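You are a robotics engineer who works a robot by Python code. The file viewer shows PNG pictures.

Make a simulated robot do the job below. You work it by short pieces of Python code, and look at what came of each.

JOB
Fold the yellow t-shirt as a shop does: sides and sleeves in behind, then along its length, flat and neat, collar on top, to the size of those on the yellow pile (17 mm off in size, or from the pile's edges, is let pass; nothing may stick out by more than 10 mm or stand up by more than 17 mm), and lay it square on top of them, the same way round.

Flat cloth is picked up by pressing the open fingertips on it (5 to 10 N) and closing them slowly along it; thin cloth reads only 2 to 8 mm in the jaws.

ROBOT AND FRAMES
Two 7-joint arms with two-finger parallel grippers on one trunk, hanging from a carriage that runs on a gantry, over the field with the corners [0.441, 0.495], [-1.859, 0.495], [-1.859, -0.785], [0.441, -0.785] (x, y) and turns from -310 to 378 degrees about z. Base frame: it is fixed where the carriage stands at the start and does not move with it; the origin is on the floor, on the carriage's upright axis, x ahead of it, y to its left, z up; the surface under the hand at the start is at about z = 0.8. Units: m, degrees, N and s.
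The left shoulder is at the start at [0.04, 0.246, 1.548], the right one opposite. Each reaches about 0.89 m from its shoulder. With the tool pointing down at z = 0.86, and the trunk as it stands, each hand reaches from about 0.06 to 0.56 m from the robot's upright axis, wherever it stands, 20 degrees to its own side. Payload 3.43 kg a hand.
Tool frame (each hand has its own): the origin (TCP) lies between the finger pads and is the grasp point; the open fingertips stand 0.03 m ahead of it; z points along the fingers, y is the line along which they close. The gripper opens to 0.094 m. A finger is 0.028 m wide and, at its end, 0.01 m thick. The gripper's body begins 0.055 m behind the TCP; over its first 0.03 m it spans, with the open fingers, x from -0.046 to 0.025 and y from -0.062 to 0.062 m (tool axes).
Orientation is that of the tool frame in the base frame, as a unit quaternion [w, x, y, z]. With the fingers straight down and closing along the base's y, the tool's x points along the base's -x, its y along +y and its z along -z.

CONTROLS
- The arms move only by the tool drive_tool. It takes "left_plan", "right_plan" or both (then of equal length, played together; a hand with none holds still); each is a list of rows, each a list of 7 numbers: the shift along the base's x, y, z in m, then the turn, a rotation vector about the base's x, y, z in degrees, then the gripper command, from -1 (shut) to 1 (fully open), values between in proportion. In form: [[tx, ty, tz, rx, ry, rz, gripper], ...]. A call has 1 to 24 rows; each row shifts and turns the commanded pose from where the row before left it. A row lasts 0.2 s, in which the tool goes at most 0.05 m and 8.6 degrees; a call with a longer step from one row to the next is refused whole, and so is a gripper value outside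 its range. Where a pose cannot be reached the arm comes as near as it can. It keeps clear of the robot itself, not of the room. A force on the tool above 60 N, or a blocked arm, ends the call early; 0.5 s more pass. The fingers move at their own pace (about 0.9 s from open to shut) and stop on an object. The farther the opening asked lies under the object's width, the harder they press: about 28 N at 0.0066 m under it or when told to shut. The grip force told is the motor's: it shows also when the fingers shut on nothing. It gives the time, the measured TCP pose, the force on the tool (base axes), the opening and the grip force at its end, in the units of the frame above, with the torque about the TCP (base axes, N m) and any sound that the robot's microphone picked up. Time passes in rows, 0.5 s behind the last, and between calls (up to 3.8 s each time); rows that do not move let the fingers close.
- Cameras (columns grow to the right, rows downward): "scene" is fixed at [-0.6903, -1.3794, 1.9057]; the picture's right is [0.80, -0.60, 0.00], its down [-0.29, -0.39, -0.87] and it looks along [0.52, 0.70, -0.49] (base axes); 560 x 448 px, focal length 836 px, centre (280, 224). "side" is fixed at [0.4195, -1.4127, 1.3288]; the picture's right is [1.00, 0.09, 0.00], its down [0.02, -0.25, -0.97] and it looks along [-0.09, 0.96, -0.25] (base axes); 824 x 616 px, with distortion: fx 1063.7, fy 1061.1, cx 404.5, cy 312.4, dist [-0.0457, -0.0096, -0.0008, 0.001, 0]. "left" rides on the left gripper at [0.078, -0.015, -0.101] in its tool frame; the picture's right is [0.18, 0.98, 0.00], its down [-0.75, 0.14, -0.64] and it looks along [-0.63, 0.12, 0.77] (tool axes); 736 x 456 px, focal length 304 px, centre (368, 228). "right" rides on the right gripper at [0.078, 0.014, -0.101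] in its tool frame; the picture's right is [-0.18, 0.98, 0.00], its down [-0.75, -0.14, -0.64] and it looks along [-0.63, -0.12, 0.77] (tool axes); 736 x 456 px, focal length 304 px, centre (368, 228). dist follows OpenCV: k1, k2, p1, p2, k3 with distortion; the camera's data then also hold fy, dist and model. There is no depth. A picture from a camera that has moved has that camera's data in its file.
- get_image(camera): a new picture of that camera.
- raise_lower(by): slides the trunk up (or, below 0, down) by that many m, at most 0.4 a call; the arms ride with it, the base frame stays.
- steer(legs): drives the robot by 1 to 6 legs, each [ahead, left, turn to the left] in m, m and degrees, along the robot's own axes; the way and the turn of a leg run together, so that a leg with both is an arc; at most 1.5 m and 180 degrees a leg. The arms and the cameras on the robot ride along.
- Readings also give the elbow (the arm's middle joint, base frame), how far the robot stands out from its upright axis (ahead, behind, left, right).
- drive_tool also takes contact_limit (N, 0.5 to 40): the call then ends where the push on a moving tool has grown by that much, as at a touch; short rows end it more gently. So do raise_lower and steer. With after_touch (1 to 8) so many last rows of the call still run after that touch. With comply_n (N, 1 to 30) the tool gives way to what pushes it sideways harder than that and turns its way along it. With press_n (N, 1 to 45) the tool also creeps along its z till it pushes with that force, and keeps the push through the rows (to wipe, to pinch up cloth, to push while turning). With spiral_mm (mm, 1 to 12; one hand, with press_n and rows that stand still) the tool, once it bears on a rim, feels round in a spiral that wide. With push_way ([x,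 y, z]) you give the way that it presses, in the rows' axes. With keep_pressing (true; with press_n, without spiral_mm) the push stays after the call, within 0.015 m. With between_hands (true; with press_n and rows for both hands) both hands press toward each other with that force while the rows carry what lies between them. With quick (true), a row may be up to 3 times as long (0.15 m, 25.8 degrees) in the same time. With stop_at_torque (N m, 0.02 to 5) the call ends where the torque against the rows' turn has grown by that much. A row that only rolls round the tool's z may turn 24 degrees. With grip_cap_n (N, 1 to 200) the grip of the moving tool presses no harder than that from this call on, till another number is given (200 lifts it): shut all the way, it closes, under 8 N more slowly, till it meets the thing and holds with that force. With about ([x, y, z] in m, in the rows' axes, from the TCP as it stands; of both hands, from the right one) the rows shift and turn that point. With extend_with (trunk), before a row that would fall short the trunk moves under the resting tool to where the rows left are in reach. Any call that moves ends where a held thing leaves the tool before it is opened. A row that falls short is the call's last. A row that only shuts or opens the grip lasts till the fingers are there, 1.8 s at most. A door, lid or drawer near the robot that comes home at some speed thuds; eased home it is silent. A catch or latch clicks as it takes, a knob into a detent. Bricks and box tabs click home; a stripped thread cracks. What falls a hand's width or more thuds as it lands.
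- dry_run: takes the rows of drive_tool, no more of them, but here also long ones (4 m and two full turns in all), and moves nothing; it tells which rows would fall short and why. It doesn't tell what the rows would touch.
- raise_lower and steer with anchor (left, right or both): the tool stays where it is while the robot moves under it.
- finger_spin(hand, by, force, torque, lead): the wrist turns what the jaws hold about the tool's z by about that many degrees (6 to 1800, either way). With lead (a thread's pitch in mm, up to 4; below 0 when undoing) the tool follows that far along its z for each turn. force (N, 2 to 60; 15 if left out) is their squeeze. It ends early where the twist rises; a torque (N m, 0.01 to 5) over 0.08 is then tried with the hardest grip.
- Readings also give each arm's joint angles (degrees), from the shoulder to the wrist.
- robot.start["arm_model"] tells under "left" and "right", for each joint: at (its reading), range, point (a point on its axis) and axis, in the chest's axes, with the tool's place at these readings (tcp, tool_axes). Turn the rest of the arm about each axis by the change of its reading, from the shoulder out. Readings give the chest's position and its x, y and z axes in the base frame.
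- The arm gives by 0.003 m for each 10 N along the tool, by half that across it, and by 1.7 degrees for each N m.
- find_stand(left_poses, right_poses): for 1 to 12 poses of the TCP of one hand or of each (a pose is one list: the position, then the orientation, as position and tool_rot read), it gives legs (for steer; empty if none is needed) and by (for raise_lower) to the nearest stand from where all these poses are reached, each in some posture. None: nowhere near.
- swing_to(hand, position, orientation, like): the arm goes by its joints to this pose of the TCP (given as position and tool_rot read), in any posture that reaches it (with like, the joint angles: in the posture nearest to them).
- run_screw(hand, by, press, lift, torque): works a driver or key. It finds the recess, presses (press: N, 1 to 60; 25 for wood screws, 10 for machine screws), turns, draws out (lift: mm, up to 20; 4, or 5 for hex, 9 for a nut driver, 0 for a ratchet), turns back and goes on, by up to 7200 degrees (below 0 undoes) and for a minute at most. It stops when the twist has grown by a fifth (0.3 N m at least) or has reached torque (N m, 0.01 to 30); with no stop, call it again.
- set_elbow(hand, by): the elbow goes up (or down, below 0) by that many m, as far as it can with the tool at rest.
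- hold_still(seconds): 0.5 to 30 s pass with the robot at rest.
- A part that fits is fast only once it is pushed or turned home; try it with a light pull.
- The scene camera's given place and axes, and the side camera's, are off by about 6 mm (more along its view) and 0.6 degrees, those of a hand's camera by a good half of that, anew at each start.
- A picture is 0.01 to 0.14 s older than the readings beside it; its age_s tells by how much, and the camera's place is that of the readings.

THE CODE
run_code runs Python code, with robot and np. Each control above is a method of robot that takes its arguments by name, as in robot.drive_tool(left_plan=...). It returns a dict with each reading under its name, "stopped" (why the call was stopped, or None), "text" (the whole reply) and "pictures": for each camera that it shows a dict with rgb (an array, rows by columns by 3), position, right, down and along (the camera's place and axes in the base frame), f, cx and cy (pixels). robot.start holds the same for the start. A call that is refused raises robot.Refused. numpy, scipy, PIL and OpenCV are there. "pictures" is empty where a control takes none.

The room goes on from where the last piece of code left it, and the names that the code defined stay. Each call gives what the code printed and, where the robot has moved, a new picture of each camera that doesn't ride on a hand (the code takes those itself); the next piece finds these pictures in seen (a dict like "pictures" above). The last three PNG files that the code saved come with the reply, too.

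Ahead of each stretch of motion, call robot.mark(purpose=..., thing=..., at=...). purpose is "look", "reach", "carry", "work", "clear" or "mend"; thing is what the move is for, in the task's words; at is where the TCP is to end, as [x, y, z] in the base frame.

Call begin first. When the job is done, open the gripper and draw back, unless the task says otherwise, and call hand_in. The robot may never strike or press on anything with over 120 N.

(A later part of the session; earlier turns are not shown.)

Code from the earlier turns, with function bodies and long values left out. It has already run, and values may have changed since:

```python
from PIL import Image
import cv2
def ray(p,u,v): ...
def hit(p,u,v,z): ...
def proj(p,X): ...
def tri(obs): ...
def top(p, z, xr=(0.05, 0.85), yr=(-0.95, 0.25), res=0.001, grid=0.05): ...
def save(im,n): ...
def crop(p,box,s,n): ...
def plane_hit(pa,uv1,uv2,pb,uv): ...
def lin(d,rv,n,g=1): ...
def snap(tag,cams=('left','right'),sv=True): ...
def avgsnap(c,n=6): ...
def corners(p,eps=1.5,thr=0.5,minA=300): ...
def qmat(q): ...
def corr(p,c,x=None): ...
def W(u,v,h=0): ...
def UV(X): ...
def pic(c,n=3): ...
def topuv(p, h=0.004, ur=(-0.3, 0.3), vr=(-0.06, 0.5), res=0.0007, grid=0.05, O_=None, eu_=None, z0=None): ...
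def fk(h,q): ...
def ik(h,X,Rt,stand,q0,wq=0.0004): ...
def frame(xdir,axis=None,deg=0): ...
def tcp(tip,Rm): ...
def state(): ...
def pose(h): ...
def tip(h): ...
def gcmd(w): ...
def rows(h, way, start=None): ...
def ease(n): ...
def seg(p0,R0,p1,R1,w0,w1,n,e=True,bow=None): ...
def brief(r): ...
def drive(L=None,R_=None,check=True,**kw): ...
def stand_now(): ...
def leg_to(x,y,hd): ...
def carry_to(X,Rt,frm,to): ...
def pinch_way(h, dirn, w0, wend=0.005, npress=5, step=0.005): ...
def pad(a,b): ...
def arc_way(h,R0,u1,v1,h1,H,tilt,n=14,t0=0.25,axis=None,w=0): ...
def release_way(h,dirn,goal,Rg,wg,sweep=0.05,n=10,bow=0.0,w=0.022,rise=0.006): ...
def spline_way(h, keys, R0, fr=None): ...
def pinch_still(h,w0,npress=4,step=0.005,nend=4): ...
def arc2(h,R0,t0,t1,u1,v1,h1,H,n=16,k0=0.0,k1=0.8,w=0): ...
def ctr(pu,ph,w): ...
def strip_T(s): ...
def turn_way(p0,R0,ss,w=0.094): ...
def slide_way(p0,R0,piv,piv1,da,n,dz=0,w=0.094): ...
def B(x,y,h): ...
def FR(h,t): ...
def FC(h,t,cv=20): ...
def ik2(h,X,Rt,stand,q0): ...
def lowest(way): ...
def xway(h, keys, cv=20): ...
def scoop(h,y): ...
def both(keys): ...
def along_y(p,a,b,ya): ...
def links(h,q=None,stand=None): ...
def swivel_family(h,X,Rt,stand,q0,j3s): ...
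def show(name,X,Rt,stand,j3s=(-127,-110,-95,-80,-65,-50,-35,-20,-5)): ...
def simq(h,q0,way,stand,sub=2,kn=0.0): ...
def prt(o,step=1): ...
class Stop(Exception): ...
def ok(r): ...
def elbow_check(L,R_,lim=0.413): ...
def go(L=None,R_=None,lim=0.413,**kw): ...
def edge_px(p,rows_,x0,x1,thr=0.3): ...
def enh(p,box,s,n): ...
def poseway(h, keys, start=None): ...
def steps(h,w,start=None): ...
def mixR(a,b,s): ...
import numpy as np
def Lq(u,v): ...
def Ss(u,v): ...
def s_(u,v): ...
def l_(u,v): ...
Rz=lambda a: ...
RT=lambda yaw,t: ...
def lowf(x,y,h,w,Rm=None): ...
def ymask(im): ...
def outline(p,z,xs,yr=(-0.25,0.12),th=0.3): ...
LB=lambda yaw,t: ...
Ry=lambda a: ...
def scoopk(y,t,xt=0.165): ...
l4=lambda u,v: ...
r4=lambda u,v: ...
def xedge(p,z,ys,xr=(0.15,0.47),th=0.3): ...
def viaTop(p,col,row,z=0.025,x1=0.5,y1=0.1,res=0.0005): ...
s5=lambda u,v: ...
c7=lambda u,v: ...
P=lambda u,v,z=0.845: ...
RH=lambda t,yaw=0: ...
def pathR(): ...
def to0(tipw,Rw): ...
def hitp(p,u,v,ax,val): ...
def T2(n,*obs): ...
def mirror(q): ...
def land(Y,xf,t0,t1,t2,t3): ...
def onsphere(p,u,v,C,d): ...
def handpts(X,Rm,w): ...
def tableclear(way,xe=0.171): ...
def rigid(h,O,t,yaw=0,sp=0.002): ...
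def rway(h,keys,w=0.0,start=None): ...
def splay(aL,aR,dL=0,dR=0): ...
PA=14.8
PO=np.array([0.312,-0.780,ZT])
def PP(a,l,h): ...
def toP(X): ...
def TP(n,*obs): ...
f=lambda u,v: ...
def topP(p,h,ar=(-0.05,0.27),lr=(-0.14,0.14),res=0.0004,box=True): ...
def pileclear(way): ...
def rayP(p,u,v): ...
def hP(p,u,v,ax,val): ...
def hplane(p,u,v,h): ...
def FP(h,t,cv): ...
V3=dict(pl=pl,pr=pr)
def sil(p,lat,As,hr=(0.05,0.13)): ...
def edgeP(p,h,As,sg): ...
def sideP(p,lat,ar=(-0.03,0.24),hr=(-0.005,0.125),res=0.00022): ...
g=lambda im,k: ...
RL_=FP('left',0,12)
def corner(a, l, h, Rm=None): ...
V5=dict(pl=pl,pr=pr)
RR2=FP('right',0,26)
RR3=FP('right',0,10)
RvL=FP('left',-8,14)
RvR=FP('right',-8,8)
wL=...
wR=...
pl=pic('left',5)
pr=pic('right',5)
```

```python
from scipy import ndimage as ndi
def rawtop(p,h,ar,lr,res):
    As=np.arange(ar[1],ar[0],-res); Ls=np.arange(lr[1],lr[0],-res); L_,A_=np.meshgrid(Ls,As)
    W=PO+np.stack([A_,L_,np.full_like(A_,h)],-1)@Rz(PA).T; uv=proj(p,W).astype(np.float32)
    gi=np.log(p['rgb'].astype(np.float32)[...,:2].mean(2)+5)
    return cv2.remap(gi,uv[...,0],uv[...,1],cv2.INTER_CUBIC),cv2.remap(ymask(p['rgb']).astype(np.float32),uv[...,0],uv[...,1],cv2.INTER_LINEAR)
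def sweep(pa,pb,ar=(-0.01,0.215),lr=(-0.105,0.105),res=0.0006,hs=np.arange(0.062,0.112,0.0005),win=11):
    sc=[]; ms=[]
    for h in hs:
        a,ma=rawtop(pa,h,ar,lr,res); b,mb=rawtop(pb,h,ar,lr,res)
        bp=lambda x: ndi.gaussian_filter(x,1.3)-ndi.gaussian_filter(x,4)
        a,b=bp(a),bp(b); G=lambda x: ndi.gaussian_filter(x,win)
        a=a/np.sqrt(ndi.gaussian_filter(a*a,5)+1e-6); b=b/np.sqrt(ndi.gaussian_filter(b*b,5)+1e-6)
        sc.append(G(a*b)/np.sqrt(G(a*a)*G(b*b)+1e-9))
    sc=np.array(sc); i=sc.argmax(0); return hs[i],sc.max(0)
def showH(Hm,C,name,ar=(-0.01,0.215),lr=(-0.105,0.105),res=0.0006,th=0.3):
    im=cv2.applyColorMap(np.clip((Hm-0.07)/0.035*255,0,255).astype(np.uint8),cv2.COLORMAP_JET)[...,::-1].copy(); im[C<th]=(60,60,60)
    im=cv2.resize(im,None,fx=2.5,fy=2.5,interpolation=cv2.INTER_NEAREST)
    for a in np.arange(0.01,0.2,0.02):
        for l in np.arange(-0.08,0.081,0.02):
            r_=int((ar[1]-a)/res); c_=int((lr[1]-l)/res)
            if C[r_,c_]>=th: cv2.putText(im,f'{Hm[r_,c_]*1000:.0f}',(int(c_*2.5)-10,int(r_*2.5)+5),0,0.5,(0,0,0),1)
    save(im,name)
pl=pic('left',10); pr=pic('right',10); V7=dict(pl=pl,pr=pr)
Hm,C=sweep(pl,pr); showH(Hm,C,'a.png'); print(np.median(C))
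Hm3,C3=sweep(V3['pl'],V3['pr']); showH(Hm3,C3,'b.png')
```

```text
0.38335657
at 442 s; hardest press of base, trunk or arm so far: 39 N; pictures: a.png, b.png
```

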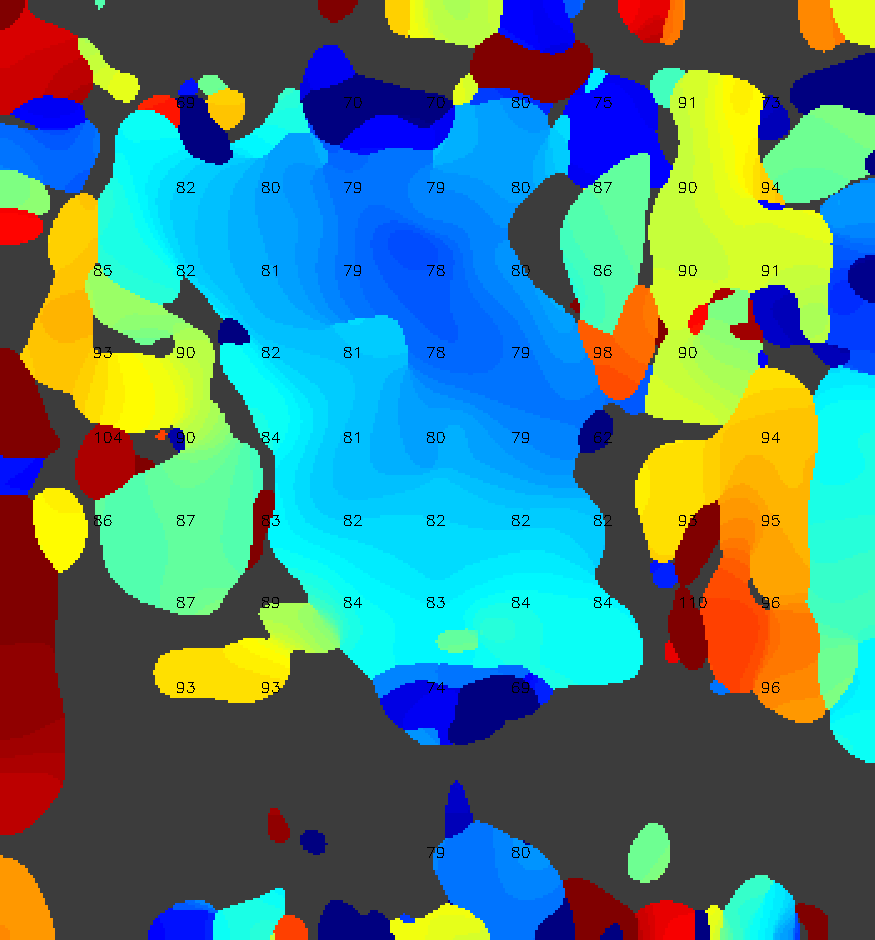

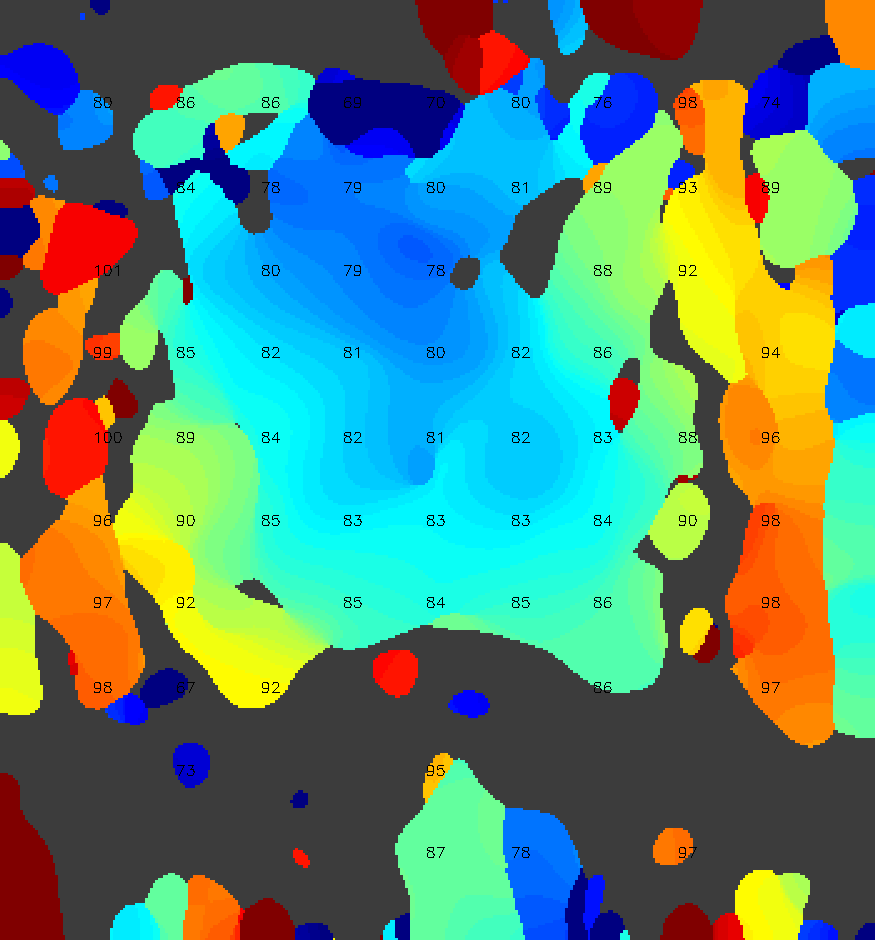

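```python
RL2=FP('left',0,15); RR_=FP('right',0,6)
wL=poseway('left',[0.094,(5,PP(0.14,0.073,0.112),RL2,0.05),(8,PP(0.142,0.072,0.087),RL2,0.045),(10,PP(0.142,0.071,0.0805),RL2,0.045),(11,PP(0.142,0.071,0.0805),RL2,0.045),(18,PP(0.142,0.057,0.0805),RL2,0.045)])
wR=poseway('right',[0.094,(5,corner(0.142,-0.110,0.108),RR_,0.042),(9,corner(0.145,-0.111,0.066),RR_,0.034),(11,corner(0.145,-0.101,0.063),RR_,0.034),(16,corner(0.145,-0.086,0.063),RR_,0.034),(18,corner(0.145,-0.085,0.063),RR_,0.034)])
print(steps('left',wL),steps('right',wR),pileclear(wR))
robot.mark(purpose="work",thing="sides of the folded yellow t-shirt, to square them with the pile",at=[float(v) for v in wL[-1][0].round(3)])
r=go(wL,wR)
pl=pic('left',4); pr=pic('right',4)
Image.fromarray(pl['rgb']).crop((40,0,600,280)).resize((1400,700),Image.BICUBIC).save('a.png'); save(g(np.array(Image.fromarray(pr['rgb']).crop((180,40,736,290)).resize((1390,625),Image.BICUBIC)),0.6),'b.png')
save(np.hstack([topP(pl,0.08,lr=(-0.13,0.13)),g(topP(pr,0.07,lr=(-0.13,0.13)),0.7)]),'c.png')
print(toP(pl['position']),toP(pr['position']))
```

```text
(np.float64(0.0163), np.float64(1.65)) (np.float64(0.0227), np.float64(1.77)) [0.089 0.078 0.068 0.057 0.047 0.038 0.025 0.016 0.016 0.012 0.006 0.005 0.005 0.005 0.005 0.005 0.005 0.005]
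  sim left elbow x max 0.115 j2 min -2.0 err 0.0 end [ -4.  -0. -14.  81. -28. -66. -29.]
  sim right elbow x max 0.236 j2 min 9.0 err 0.0 end [ 26.   9. -43.  53. -53. -52. -25.]
t 445.7 stopped None
  left tip uvh [-0.063  -0.3782  0.0801] tcp [0.4327, -0.6815, 0.9081] F [-1.3, 1.3, -0.7] open 0.0432 grip 0.2 q [-3.5, -0.5, -14.0, 80.2, -29.0, -66.0, -29.2]
  right tip uvh [-0.0392 -0.5324  0.061 ] tcp [0.4791, -0.8417, 0.8899] F [1.1, -1.9, 1.9] open 0.0336 grip 0.1 q [26.7, 9.0, -43.4, 52.3, -53.1, -51.8, -24.5]
  stand [0.0445, -0.722, -4.9] [0.0477, -0.7184, 1.5406]
  > left joints allow a turn about the tool's z of: [260.0, -50.0]
  > right joints allow a turn about the tool's z of: [170.0, -220.0]
  > hardest press of base, trunk or arm so far: 39 N
  > stops so far: 4, the hardest at 80 N
  elbows [0.116, -0.487, 1.201] [0.2359, -1.013, 1.249]
[0.1286 0.1669 0.1852] [ 0.1298 -0.1906  0.1847]
at 446 s; hardest press of base, trunk or arm so far: 39 N; pictures: scene, side, a.png, b.png, c.png
```

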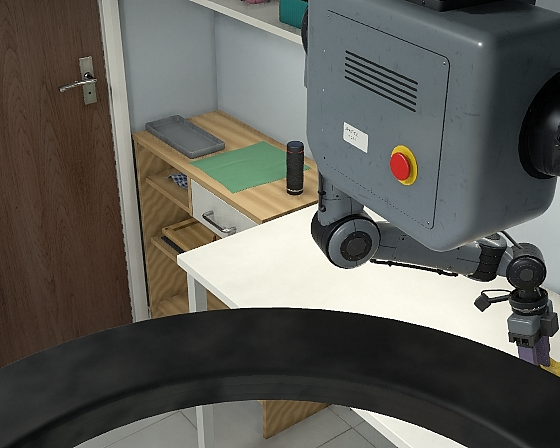

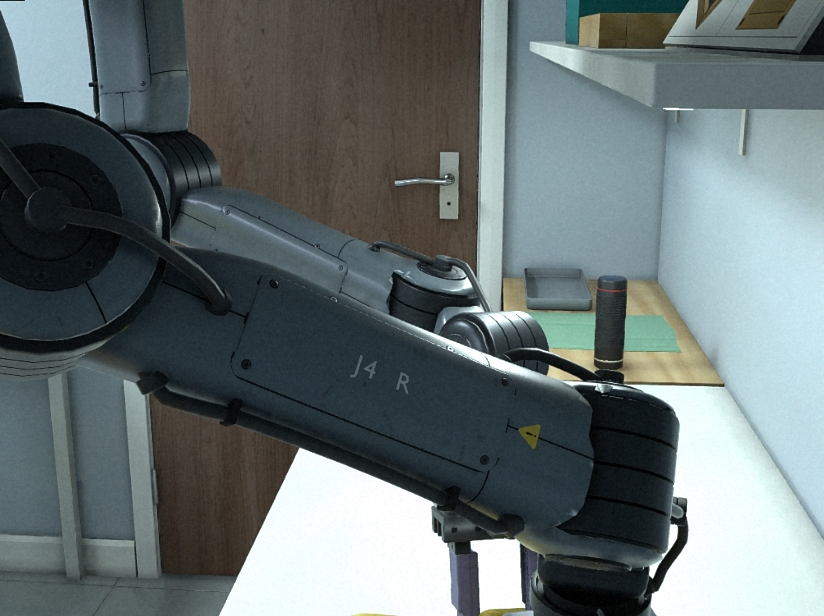

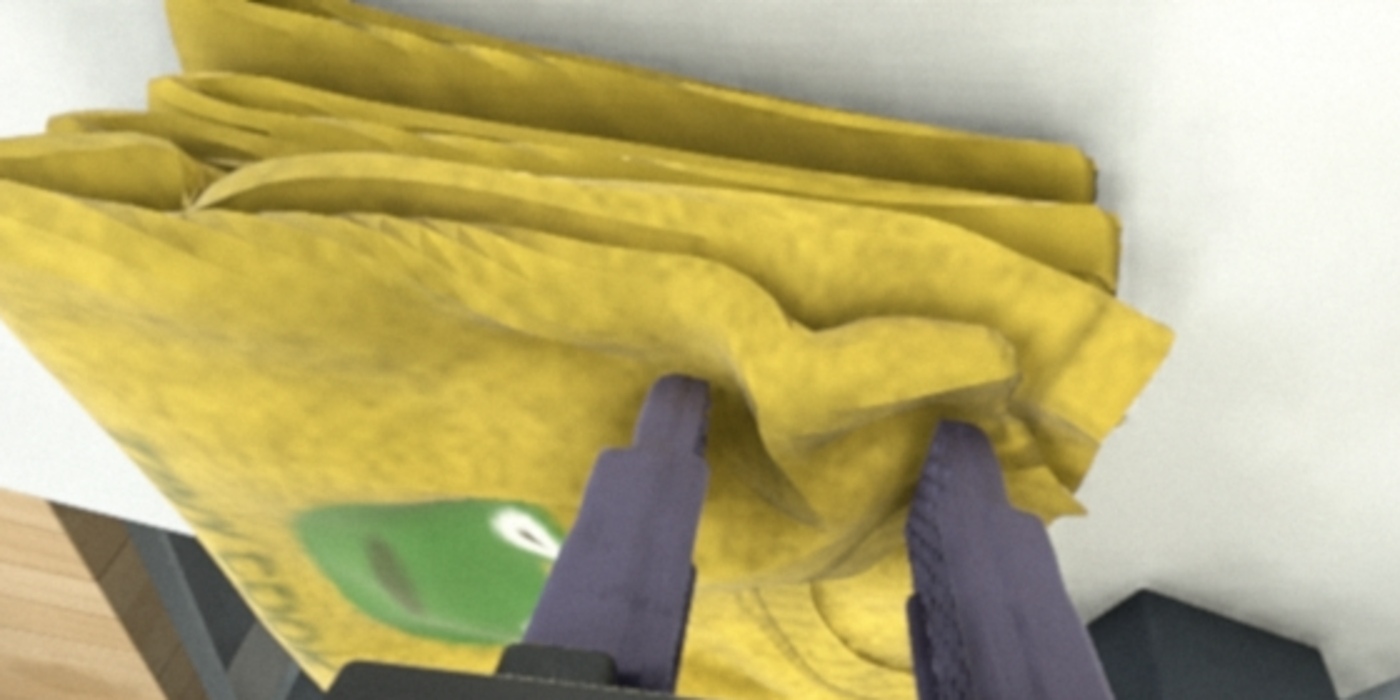

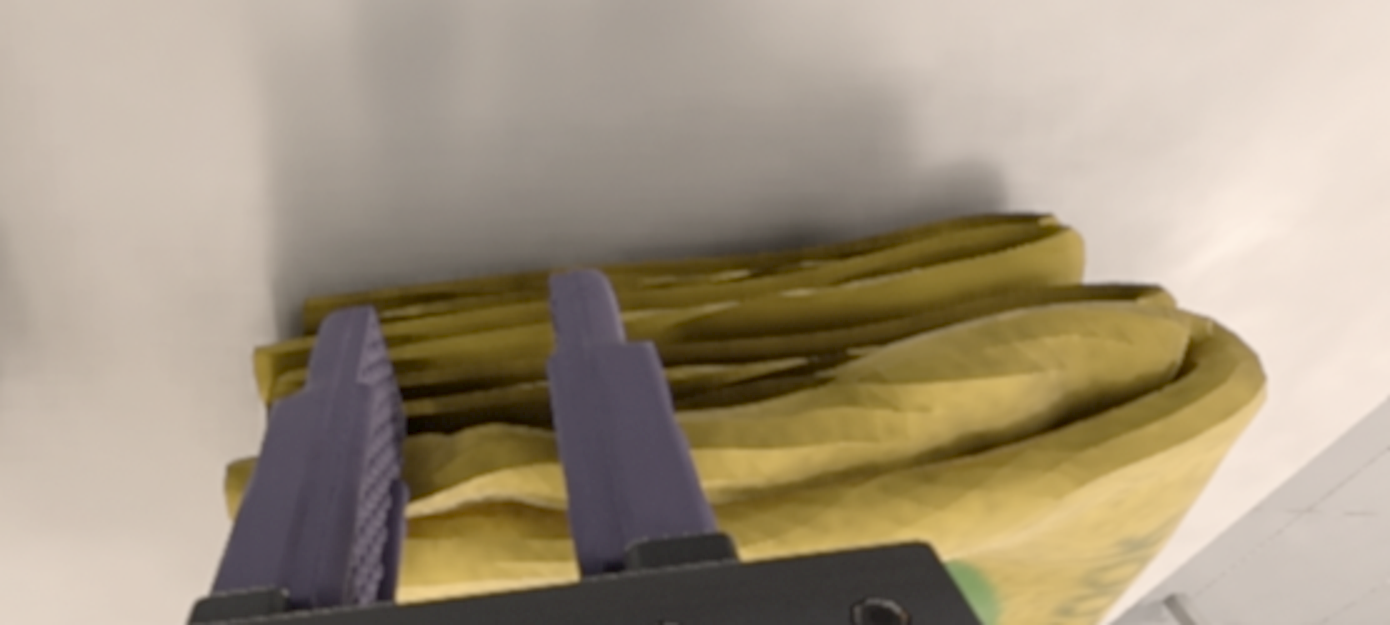

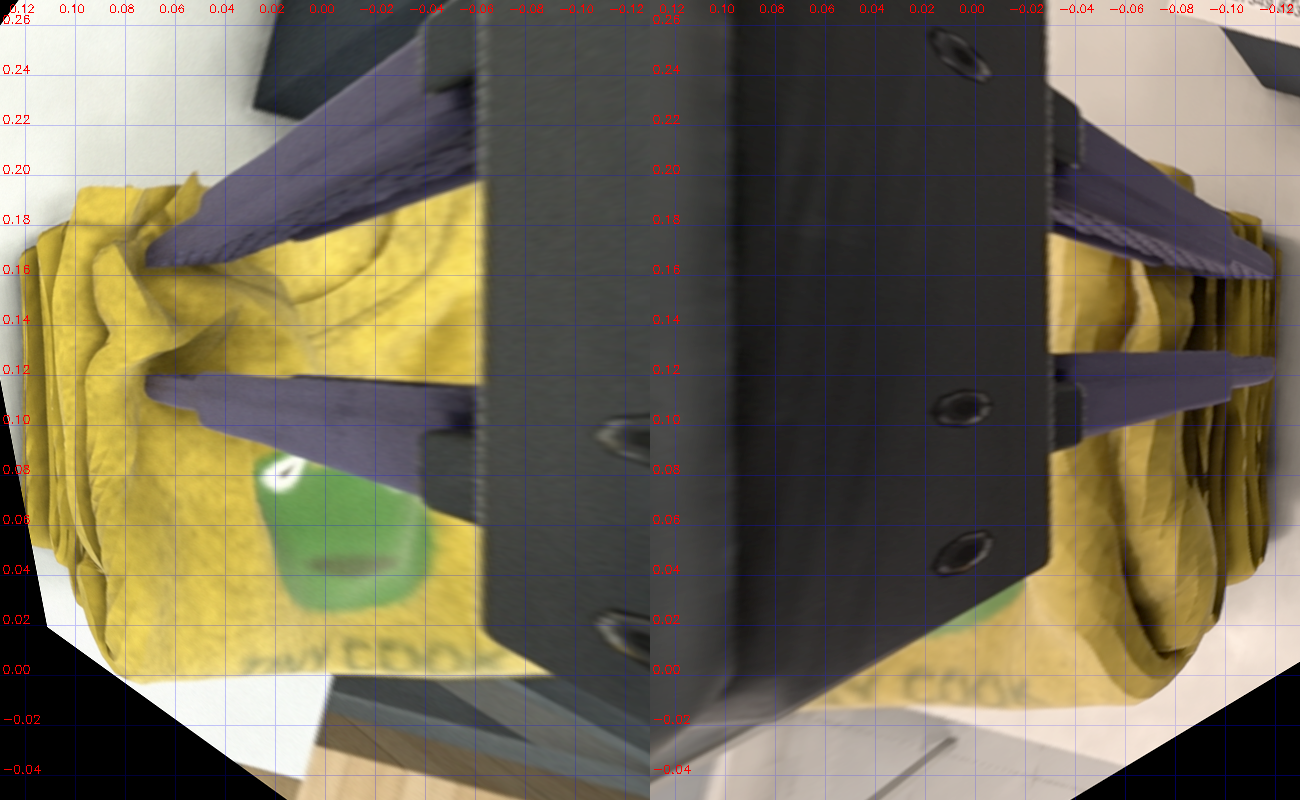

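```python
RR4=FP('right',0,4)
wR=poseway('right',[0.034,(3,corner(0.145,-0.102,0.064),RR_,0.034),(5,corner(0.145,-0.106,0.085),RR_,0.045),(8,PP(0.143,-0.085,0.118),RR4,0.05),(11,PP(0.14,-0.052,0.108),RR4,0.05),(14,PP(0.14,-0.050,0.084),RR4,0.05),(15,PP(0.14,-0.050,0.081),RR4,0.05),(16,PP(0.14,-0.051,0.081),RR4,0.05),(21,PP(0.14,-0.061,0.081),RR4,0.05)])
wL=poseway('left',[0.044,(4,PP(0.142,0.057,0.0805),RL2,0.058),(21,PP(0.142,0.057,0.0805),RL2,0.058)])
print(steps('right',wR),pileclear(wR))
robot.mark(purpose="work",thing="top of the folded yellow t-shirt, to smooth it",at=[float(v) for v in wR[-1][0].round(3)])
r=go(wL,wR)
pl=pic('left',4); pr=pic('right',4)
Image.fromarray(pl['rgb']).crop((40,0,600,280)).resize((1400,700),Image.BICUBIC).save('a.png'); save(g(np.array(Image.fromarray(pr['rgb']).crop((180,20,736,290)).resize((1390,675),Image.BICUBIC)),0.6),'b.png')
save(np.hstack([topP(pl,0.08,lr=(-0.13,0.13)),g(topP(pr,0.075,lr=(-0.13,0.13)),0.7)]),'c.png')
print(toP(pl['position']),toP(pr['position']))
```

```text
(np.float64(0.0204), np.float64(0.67)) [0.005 0.005 0.007 0.014 0.027 0.038 0.052 0.059 0.057 0.054 0.049 0.042 0.032 0.025 0.022 0.022 0.022 0.022 0.022 0.022 0.022]
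  sim left elbow x max 0.116 j2 min -0.5 err 0.0 end [ -4.  -0. -14.  80. -29. -66. -29.]
  sim right elbow x max 0.236 j2 min 6.6 err 0.0 end [ 25.   8. -45.  59. -56. -58. -17.]
t 450.7 stopped None
  left tip uvh [-0.0628 -0.3776  0.0804] tcp [0.4326, -0.6811, 0.9084] F [-0.5, 0.4, -0.5] open 0.0564 grip 0.1 q [-3.7, -0.1, -14.9, 80.7, -27.9, -66.0, -28.9]
  right tip uvh [-0.0497 -0.4942  0.0805] tcp [0.4636, -0.8045, 0.9094] F [0.6, 1.8, 0.6] open 0.0501 grip 0.0 q [24.8, 7.2, -44.0, 58.6, -56.1, -58.3, -17.4]
  stand [0.0445, -0.722, -4.9] [0.0477, -0.7181, 1.5403]
  > left joints allow a turn about the tool's z of: [260.0, -50.0]
  > right joints allow a turn about the tool's z of: [170.0, -230.0]
  > hardest press of base, trunk or arm so far: 39 N
  > stops so far: 4, the hardest at 80 N
  elbows [0.116, -0.485, 1.2] [0.227, -1.001, 1.242]
[0.1272 0.1665 0.1859] [ 0.1244 -0.1482  0.2069]
at 451 s; hardest press of base, trunk or arm so far: 39 N; pictures: scene, side, a.png, b.png, c.png
```

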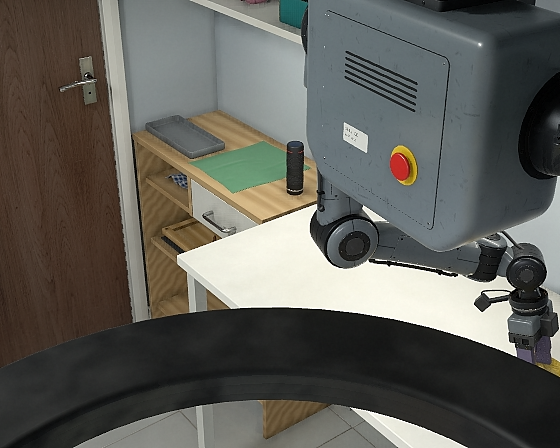

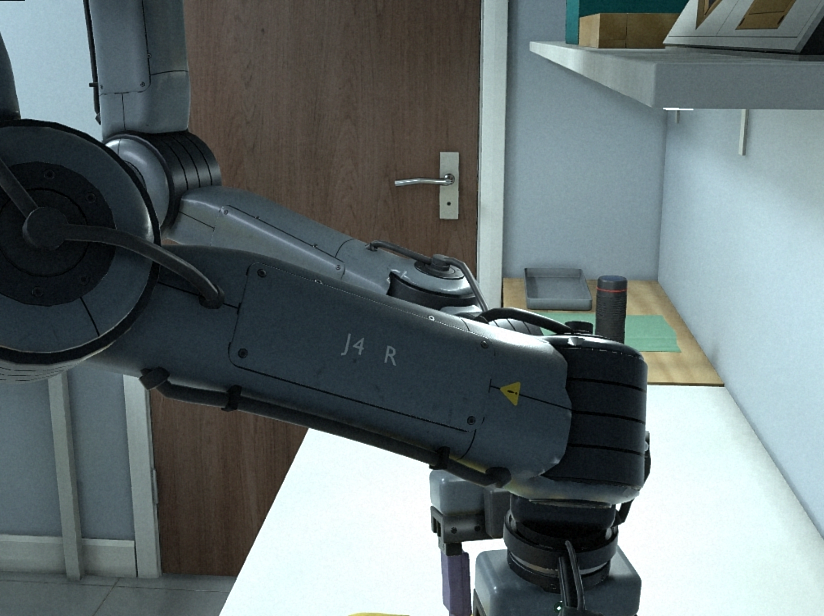

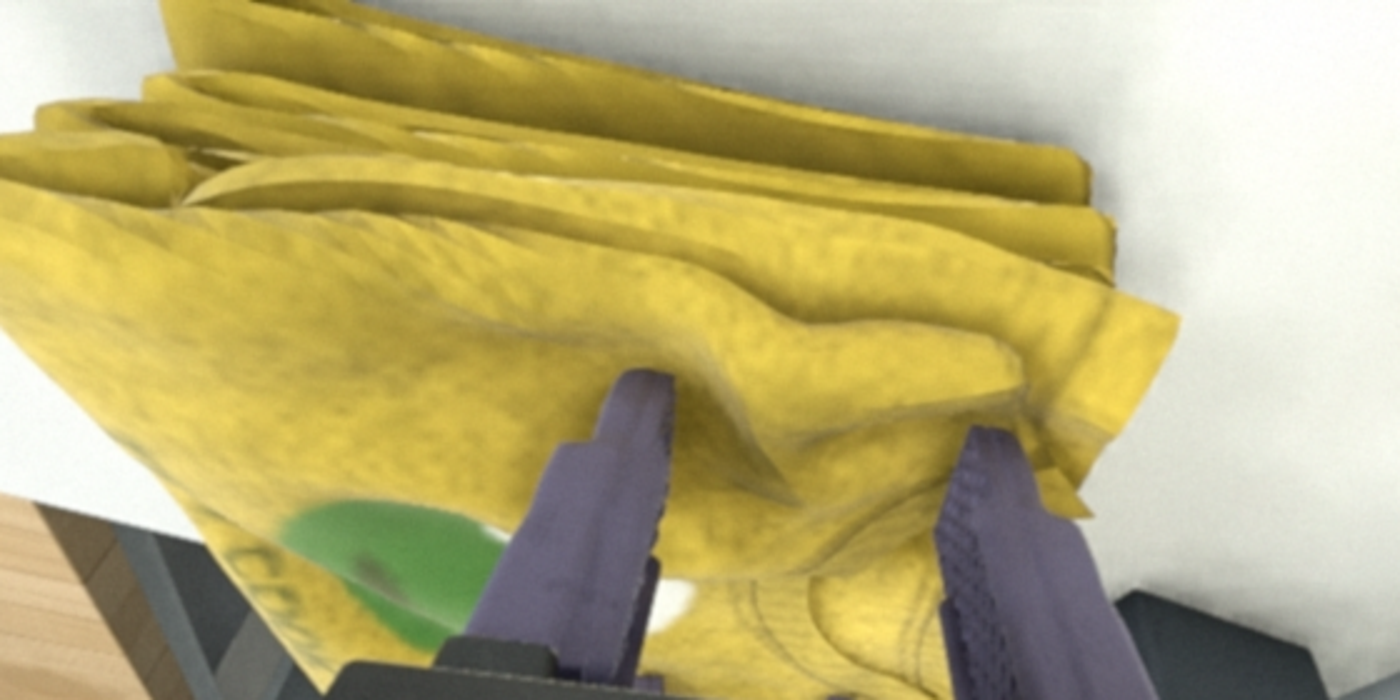

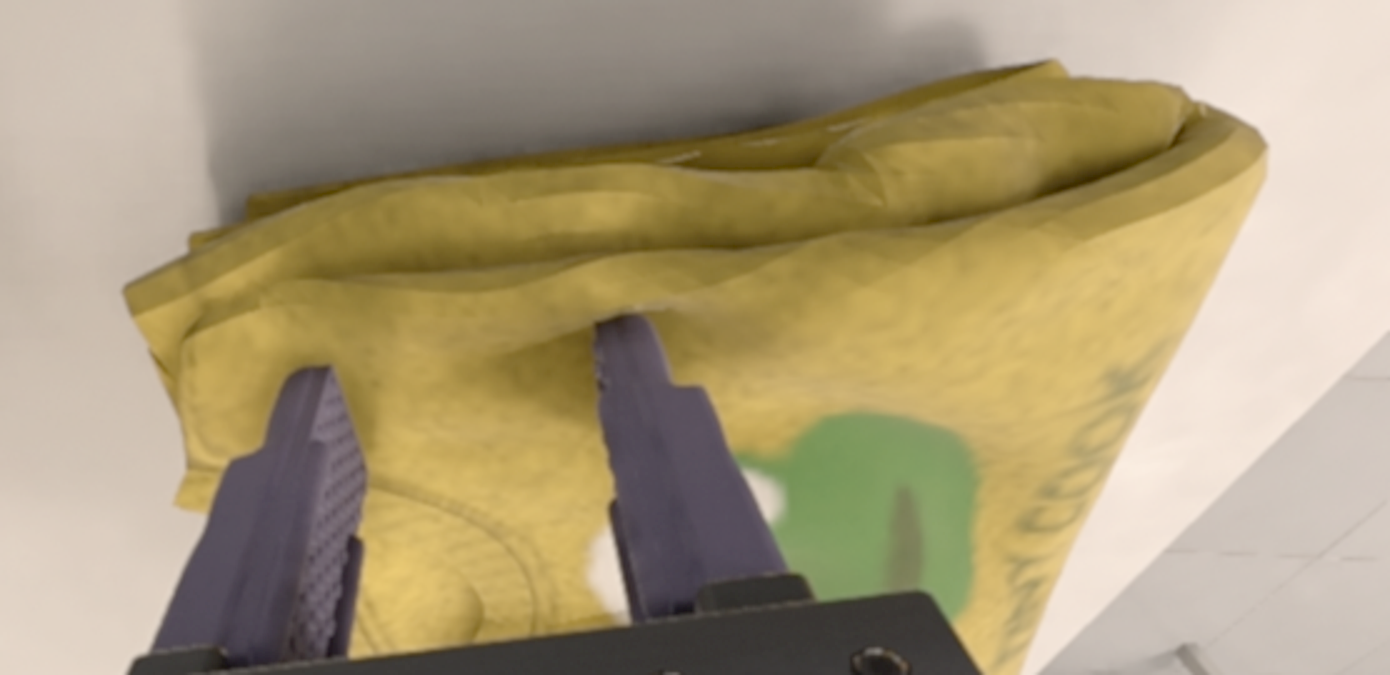

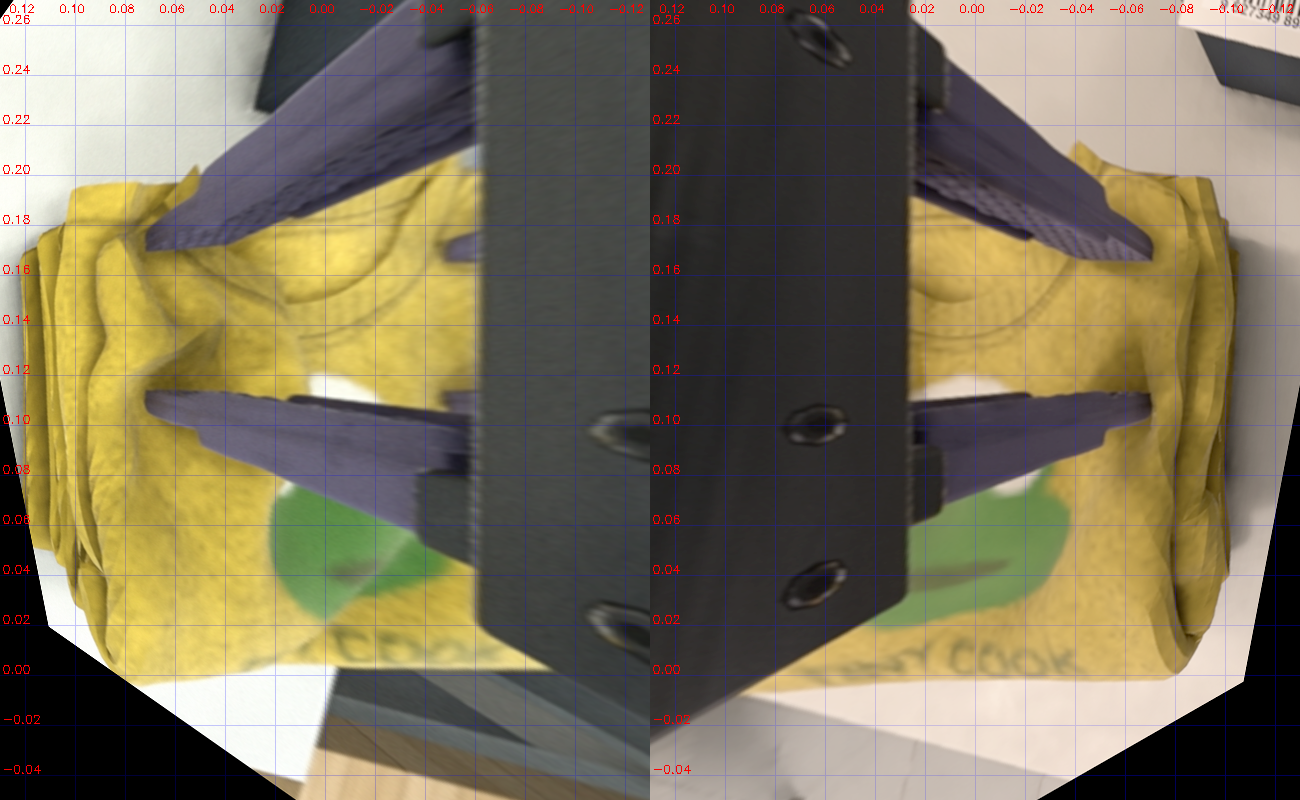

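```python
wL=poseway('left',[0.058,(2,PP(0.142,0.059,0.093),RL2,0.058),(4,PP(0.135,0.062,0.125),RL2,0.062),(8,PP(0.11,0.066,0.17),RvL,0.094)])
wR=poseway('right',[0.05,(2,PP(0.14,-0.061,0.093),RR4,0.05),(4,PP(0.135,-0.064,0.125),RR4,0.056),(8,PP(0.11,-0.072,0.17),RvR,0.094)])
robot.mark(purpose="clear",thing="folded yellow t-shirt",at=[float(v) for v in wR[-1][0].round(3)])
r=go(wL,wR)
def view(n=8):
    global pl,pr
    pl=pic('left',n); pr=pic('right',n)
    im=Image.new('RGB',(1250,1400)); im.paste(Image.fromarray(pl['rgb']).crop((100,0,600,280)).resize((1250,700),Image.BICUBIC),(0,0)); im.paste(Image.fromarray(g(pr['rgb'],0.7)).crop((160,0,660,280)).resize((1250,700),Image.BICUBIC),(0,700)); im.save('a.png')
    save(np.hstack([topP(pl,0.075,lr=(-0.13,0.13)),g(topP(pr,0.075,lr=(-0.13,0.13)),0.7)]),'b.png')
    Hm,C=sweep(pl,pr); showH(Hm,C,'c.png'); print(toP(pl['position']).round(3),toP(pr['position']).round(3))
    return dict(pl=pl,pr=pr)
V8=view()
```

```text
sim left elbow x max 0.114 j2 min -3.1 err 0.0 end [-12.   8. -24. 106. -24. -75. -22.]
  sim right elbow x max 0.226 j2 min 7.4 err 0.0 end [ 14.  15. -32.  89. -76. -63.  -3.]
t 453.3 stopped None
  left tip uvh [-0.0957 -0.3727  0.1699] tcp [0.3957, -0.6818, 0.9977] F [-0.5, -0.4, -1.1] open 0.0939 grip 0.1 q [-12.6, 7.2, -23.2, 105.6, -25.0, -74.4, -21.8]
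  right tip uvh [-0.0788 -0.5098  0.1698] tcp [0.4334, -0.8267, 0.9982] F [2.5, 0.0, -0.4] open 0.0939 grip 0.0 q [14.2, 14.7, -32.2, 88.3, -76.1, -63.0, -2.3]
  stand [0.0445, -0.722, -4.9] [0.0477, -0.7182, 1.5403]
  > left joints allow a turn about the tool's z of: [270.0, -110.0]
  > right joints allow a turn about the tool's z of: [280.0, -230.0]
  > hardest press of base, trunk or arm so far: 39 N
  > stops so far: 4, the hardest at 80 N
  elbows [0.065, -0.443, 1.204] [0.168, -1.045, 1.225]
[0.081 0.175 0.273] [ 0.077 -0.168  0.287]
at 453 s; hardest press of base, trunk or arm so far: 39 N; pictures: scene, side, a.png, b.png, c.png
```

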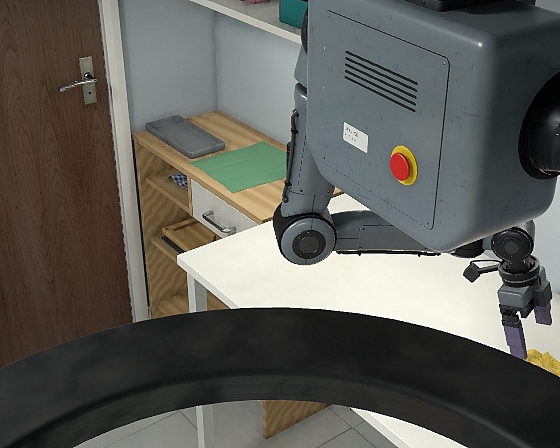

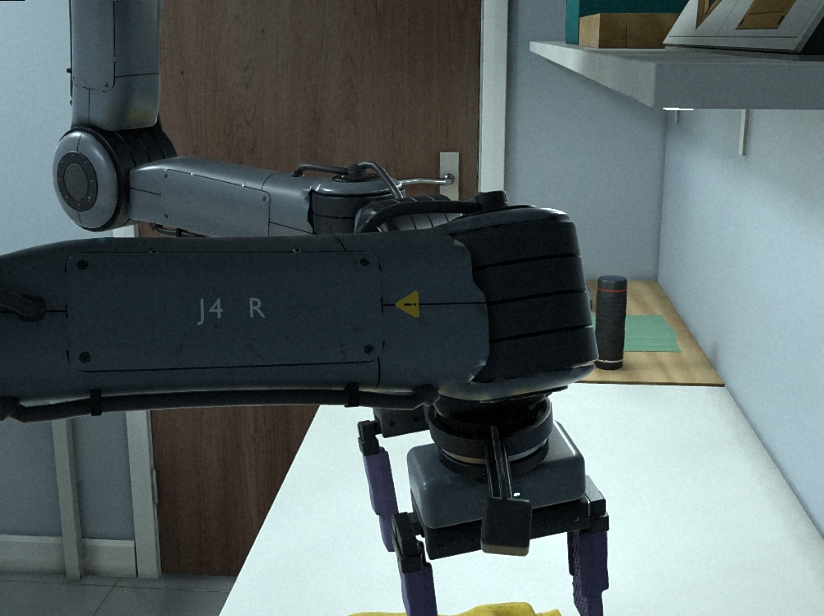

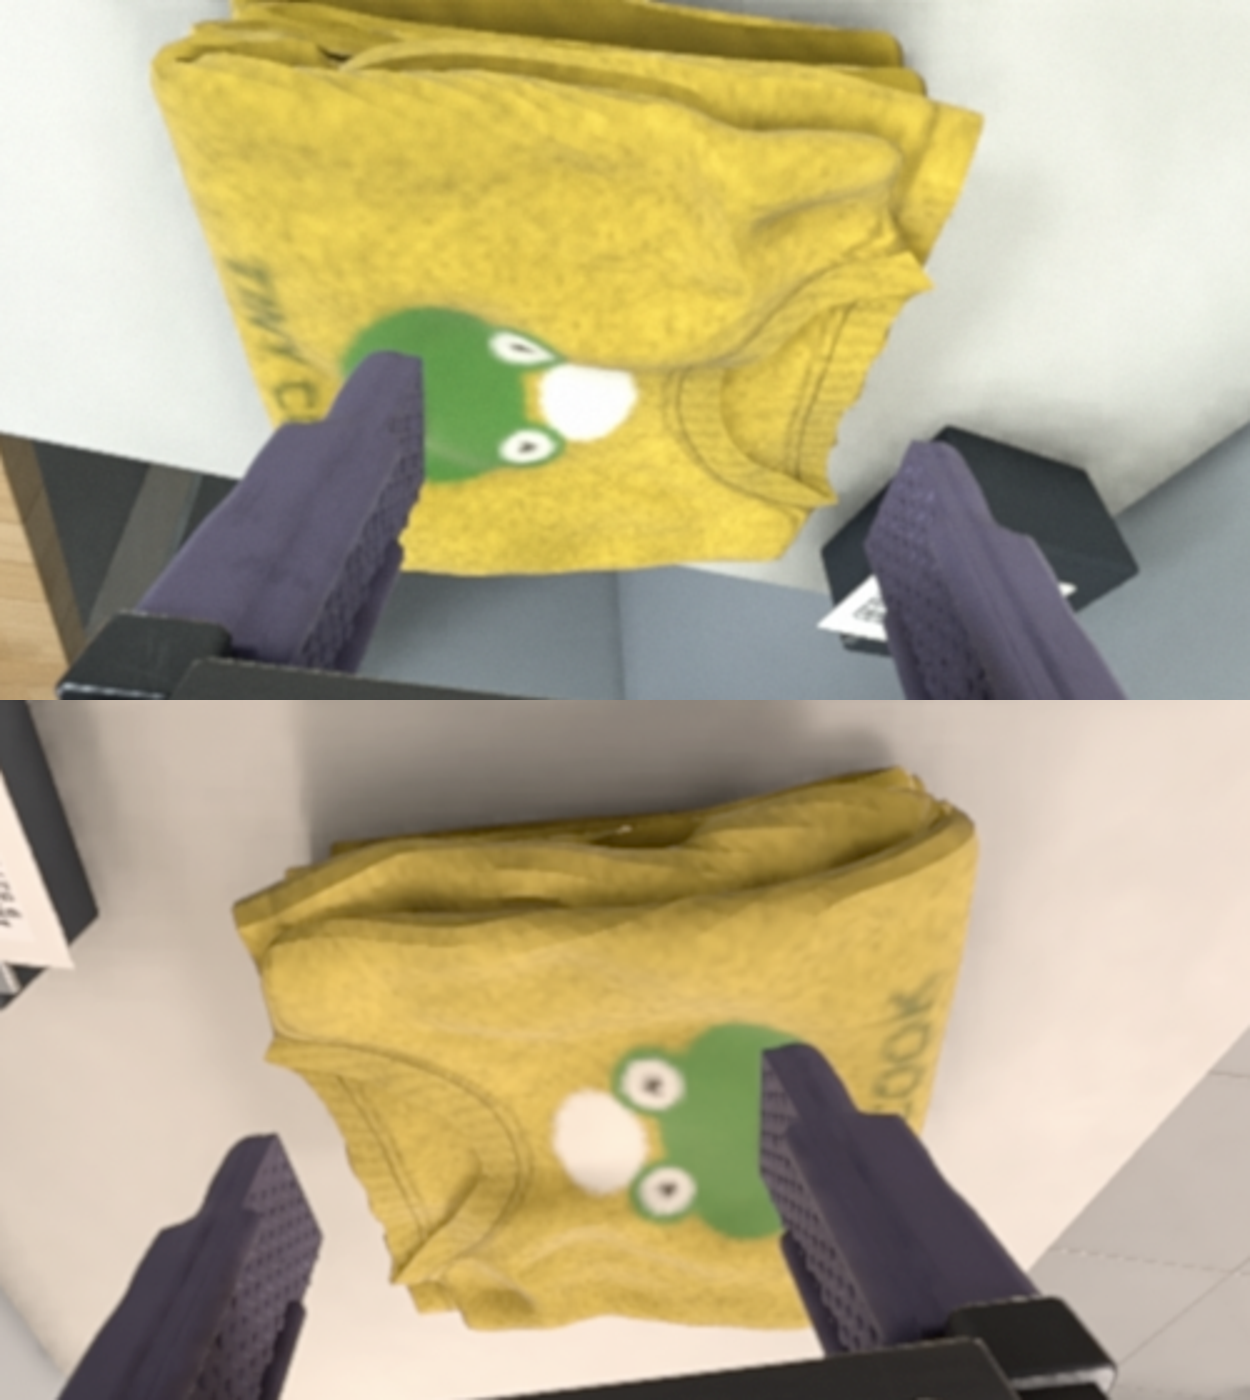

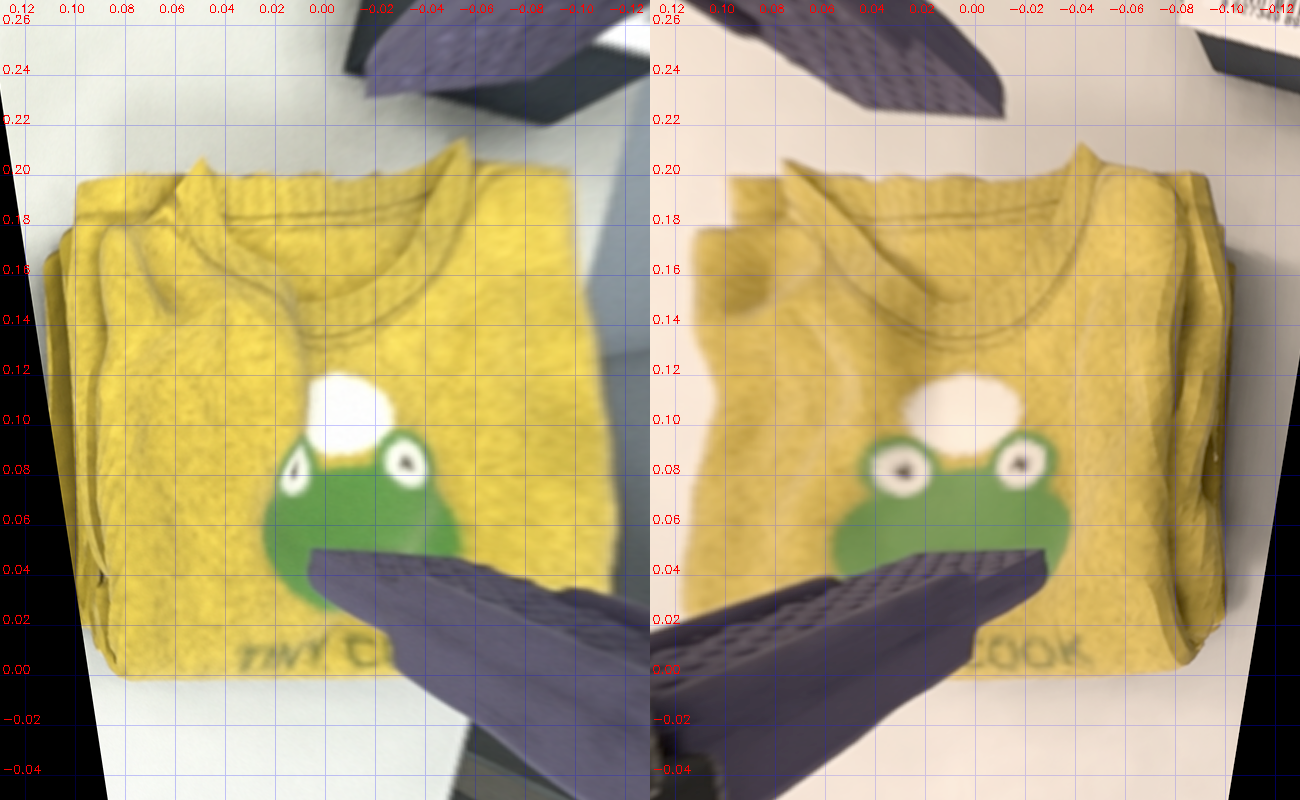

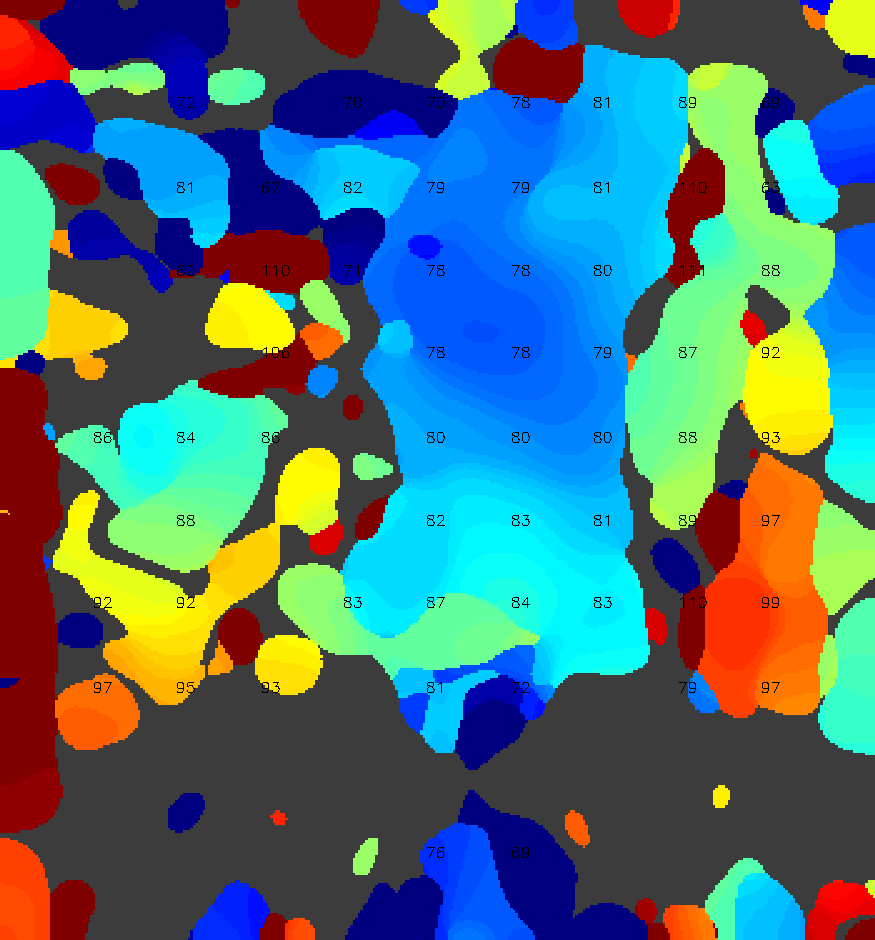

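```python
RR5=FP('right',0,5)
cn=lambda l,h: corner(0.108,l,h,RR5)
wL=poseway('left',[0.094,(2,PP(0.118,0.067,0.158),mixR(RvL,RL2,0.3),0.05),(6,PP(0.138,0.068,0.118),RL2,0.05),(9,PP(0.14,0.068,0.092),RL2,0.05),(11,PP(0.14,0.069,0.081),RL2,0.05),(15,PP(0.14,0.078,0.0805),RL2,0.058),(16,PP(0.14,0.078,0.079),RL2,0.058),(24,PP(0.14,0.078,0.079),RL2,0.058)])
wR=poseway('right',[0.094,(2,PP(0.11,-0.08,0.16),mixR(RvR,RR5,0.3),0.075),(9,cn(-0.092,0.108),RR5,0.075),(13,cn(-0.091,0.094),RR5,0.075),(15,cn(-0.088,0.086),RR5,0.075),(18,cn(-0.080,0.075),RR5,0.075),(21,cn(-0.071,0.0705),RR5,0.075),(24,cn(-0.061,0.070),RR5,0.075)])
print(steps('left',wL),steps('right',wR),pileclear(wR))
robot.mark(purpose="mend",thing="left shoulder and right side fold of the yellow t-shirt",at=[float(v) for v in wR[-1][0].round(3)])
r=go(wL,wR)
def close(n=4,hr=0.072):
    global pl,pr
    pl=pic('left',n); pr=pic('right',n)
    Image.fromarray(pl['rgb']).crop((40,0,600,280)).resize((1400,700),Image.BICUBIC).save('a.png'); save(g(np.array(Image.fromarray(pr['rgb']).crop((150,20,736,290)).resize((1465,675),Image.BICUBIC)),0.6),'b.png')
    save(np.hstack([topP(pl,0.075,lr=(-0.13,0.13)),g(topP(pr,hr,lr=(-0.13,0.13)),0.7)]),'c.png')
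    print(toP(pl['position']).round(3),toP(pr['position']).round(3))
close()
```

```text
(np.float64(0.0125), np.float64(1.41)) (np.float64(0.0098), np.float64(1.16)) [0.099 0.095 0.09  0.082 0.075 0.067 0.059 0.052 0.048 0.043 0.04  0.037 0.034 0.03  0.026 0.021 0.018 0.015 0.013 0.011 0.01  0.01  0.01  0.01 ]
  sim left elbow x max 0.109 j2 min -2.2 err 0.0 end [ -6.   1. -12.  82. -31. -66. -29.]
  sim right elbow x max 0.199 j2 min 11.5 err 0.0 end [ 20.  11. -43.  64. -56. -57. -18.]
t 458.4 stopped None
  left tip uvh [-0.0672 -0.3573  0.0791] tcp [0.4256, -0.6615, 0.9071] F [-1.4, -1.8, 0.9] open 0.0579 grip 0.1 q [-5.9, 0.2, -11.6, 82.5, -29.9, -65.8, -30.6]
  right tip uvh [-0.0791 -0.5134  0.0697] tcp [0.4368, -0.8277, 0.8986] F [2.3, -0.5, 1.0] open 0.0747 grip 0.0 q [20.1, 11.7, -43.7, 64.7, -55.2, -57.2, -18.3]
  stand [0.0445, -0.722, -4.9] [0.0478, -0.7183, 1.5414]
  > left joints allow a turn about the tool's z of: [260.0, -50.0]
  > right joints allow a turn about the tool's z of: [180.0, -230.0]
  > hardest press of base, trunk or arm so far: 39 N
  > stops so far: 4, the hardest at 80 N
  elbows [0.103, -0.481, 1.201] [0.199, -1.026, 1.234]
[0.126 0.188 0.184] [ 0.092 -0.165  0.195]
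at 459 s; hardest press of base, trunk or arm so far: 39 N; pictures: scene, side, a.png, b.png, c.png
```

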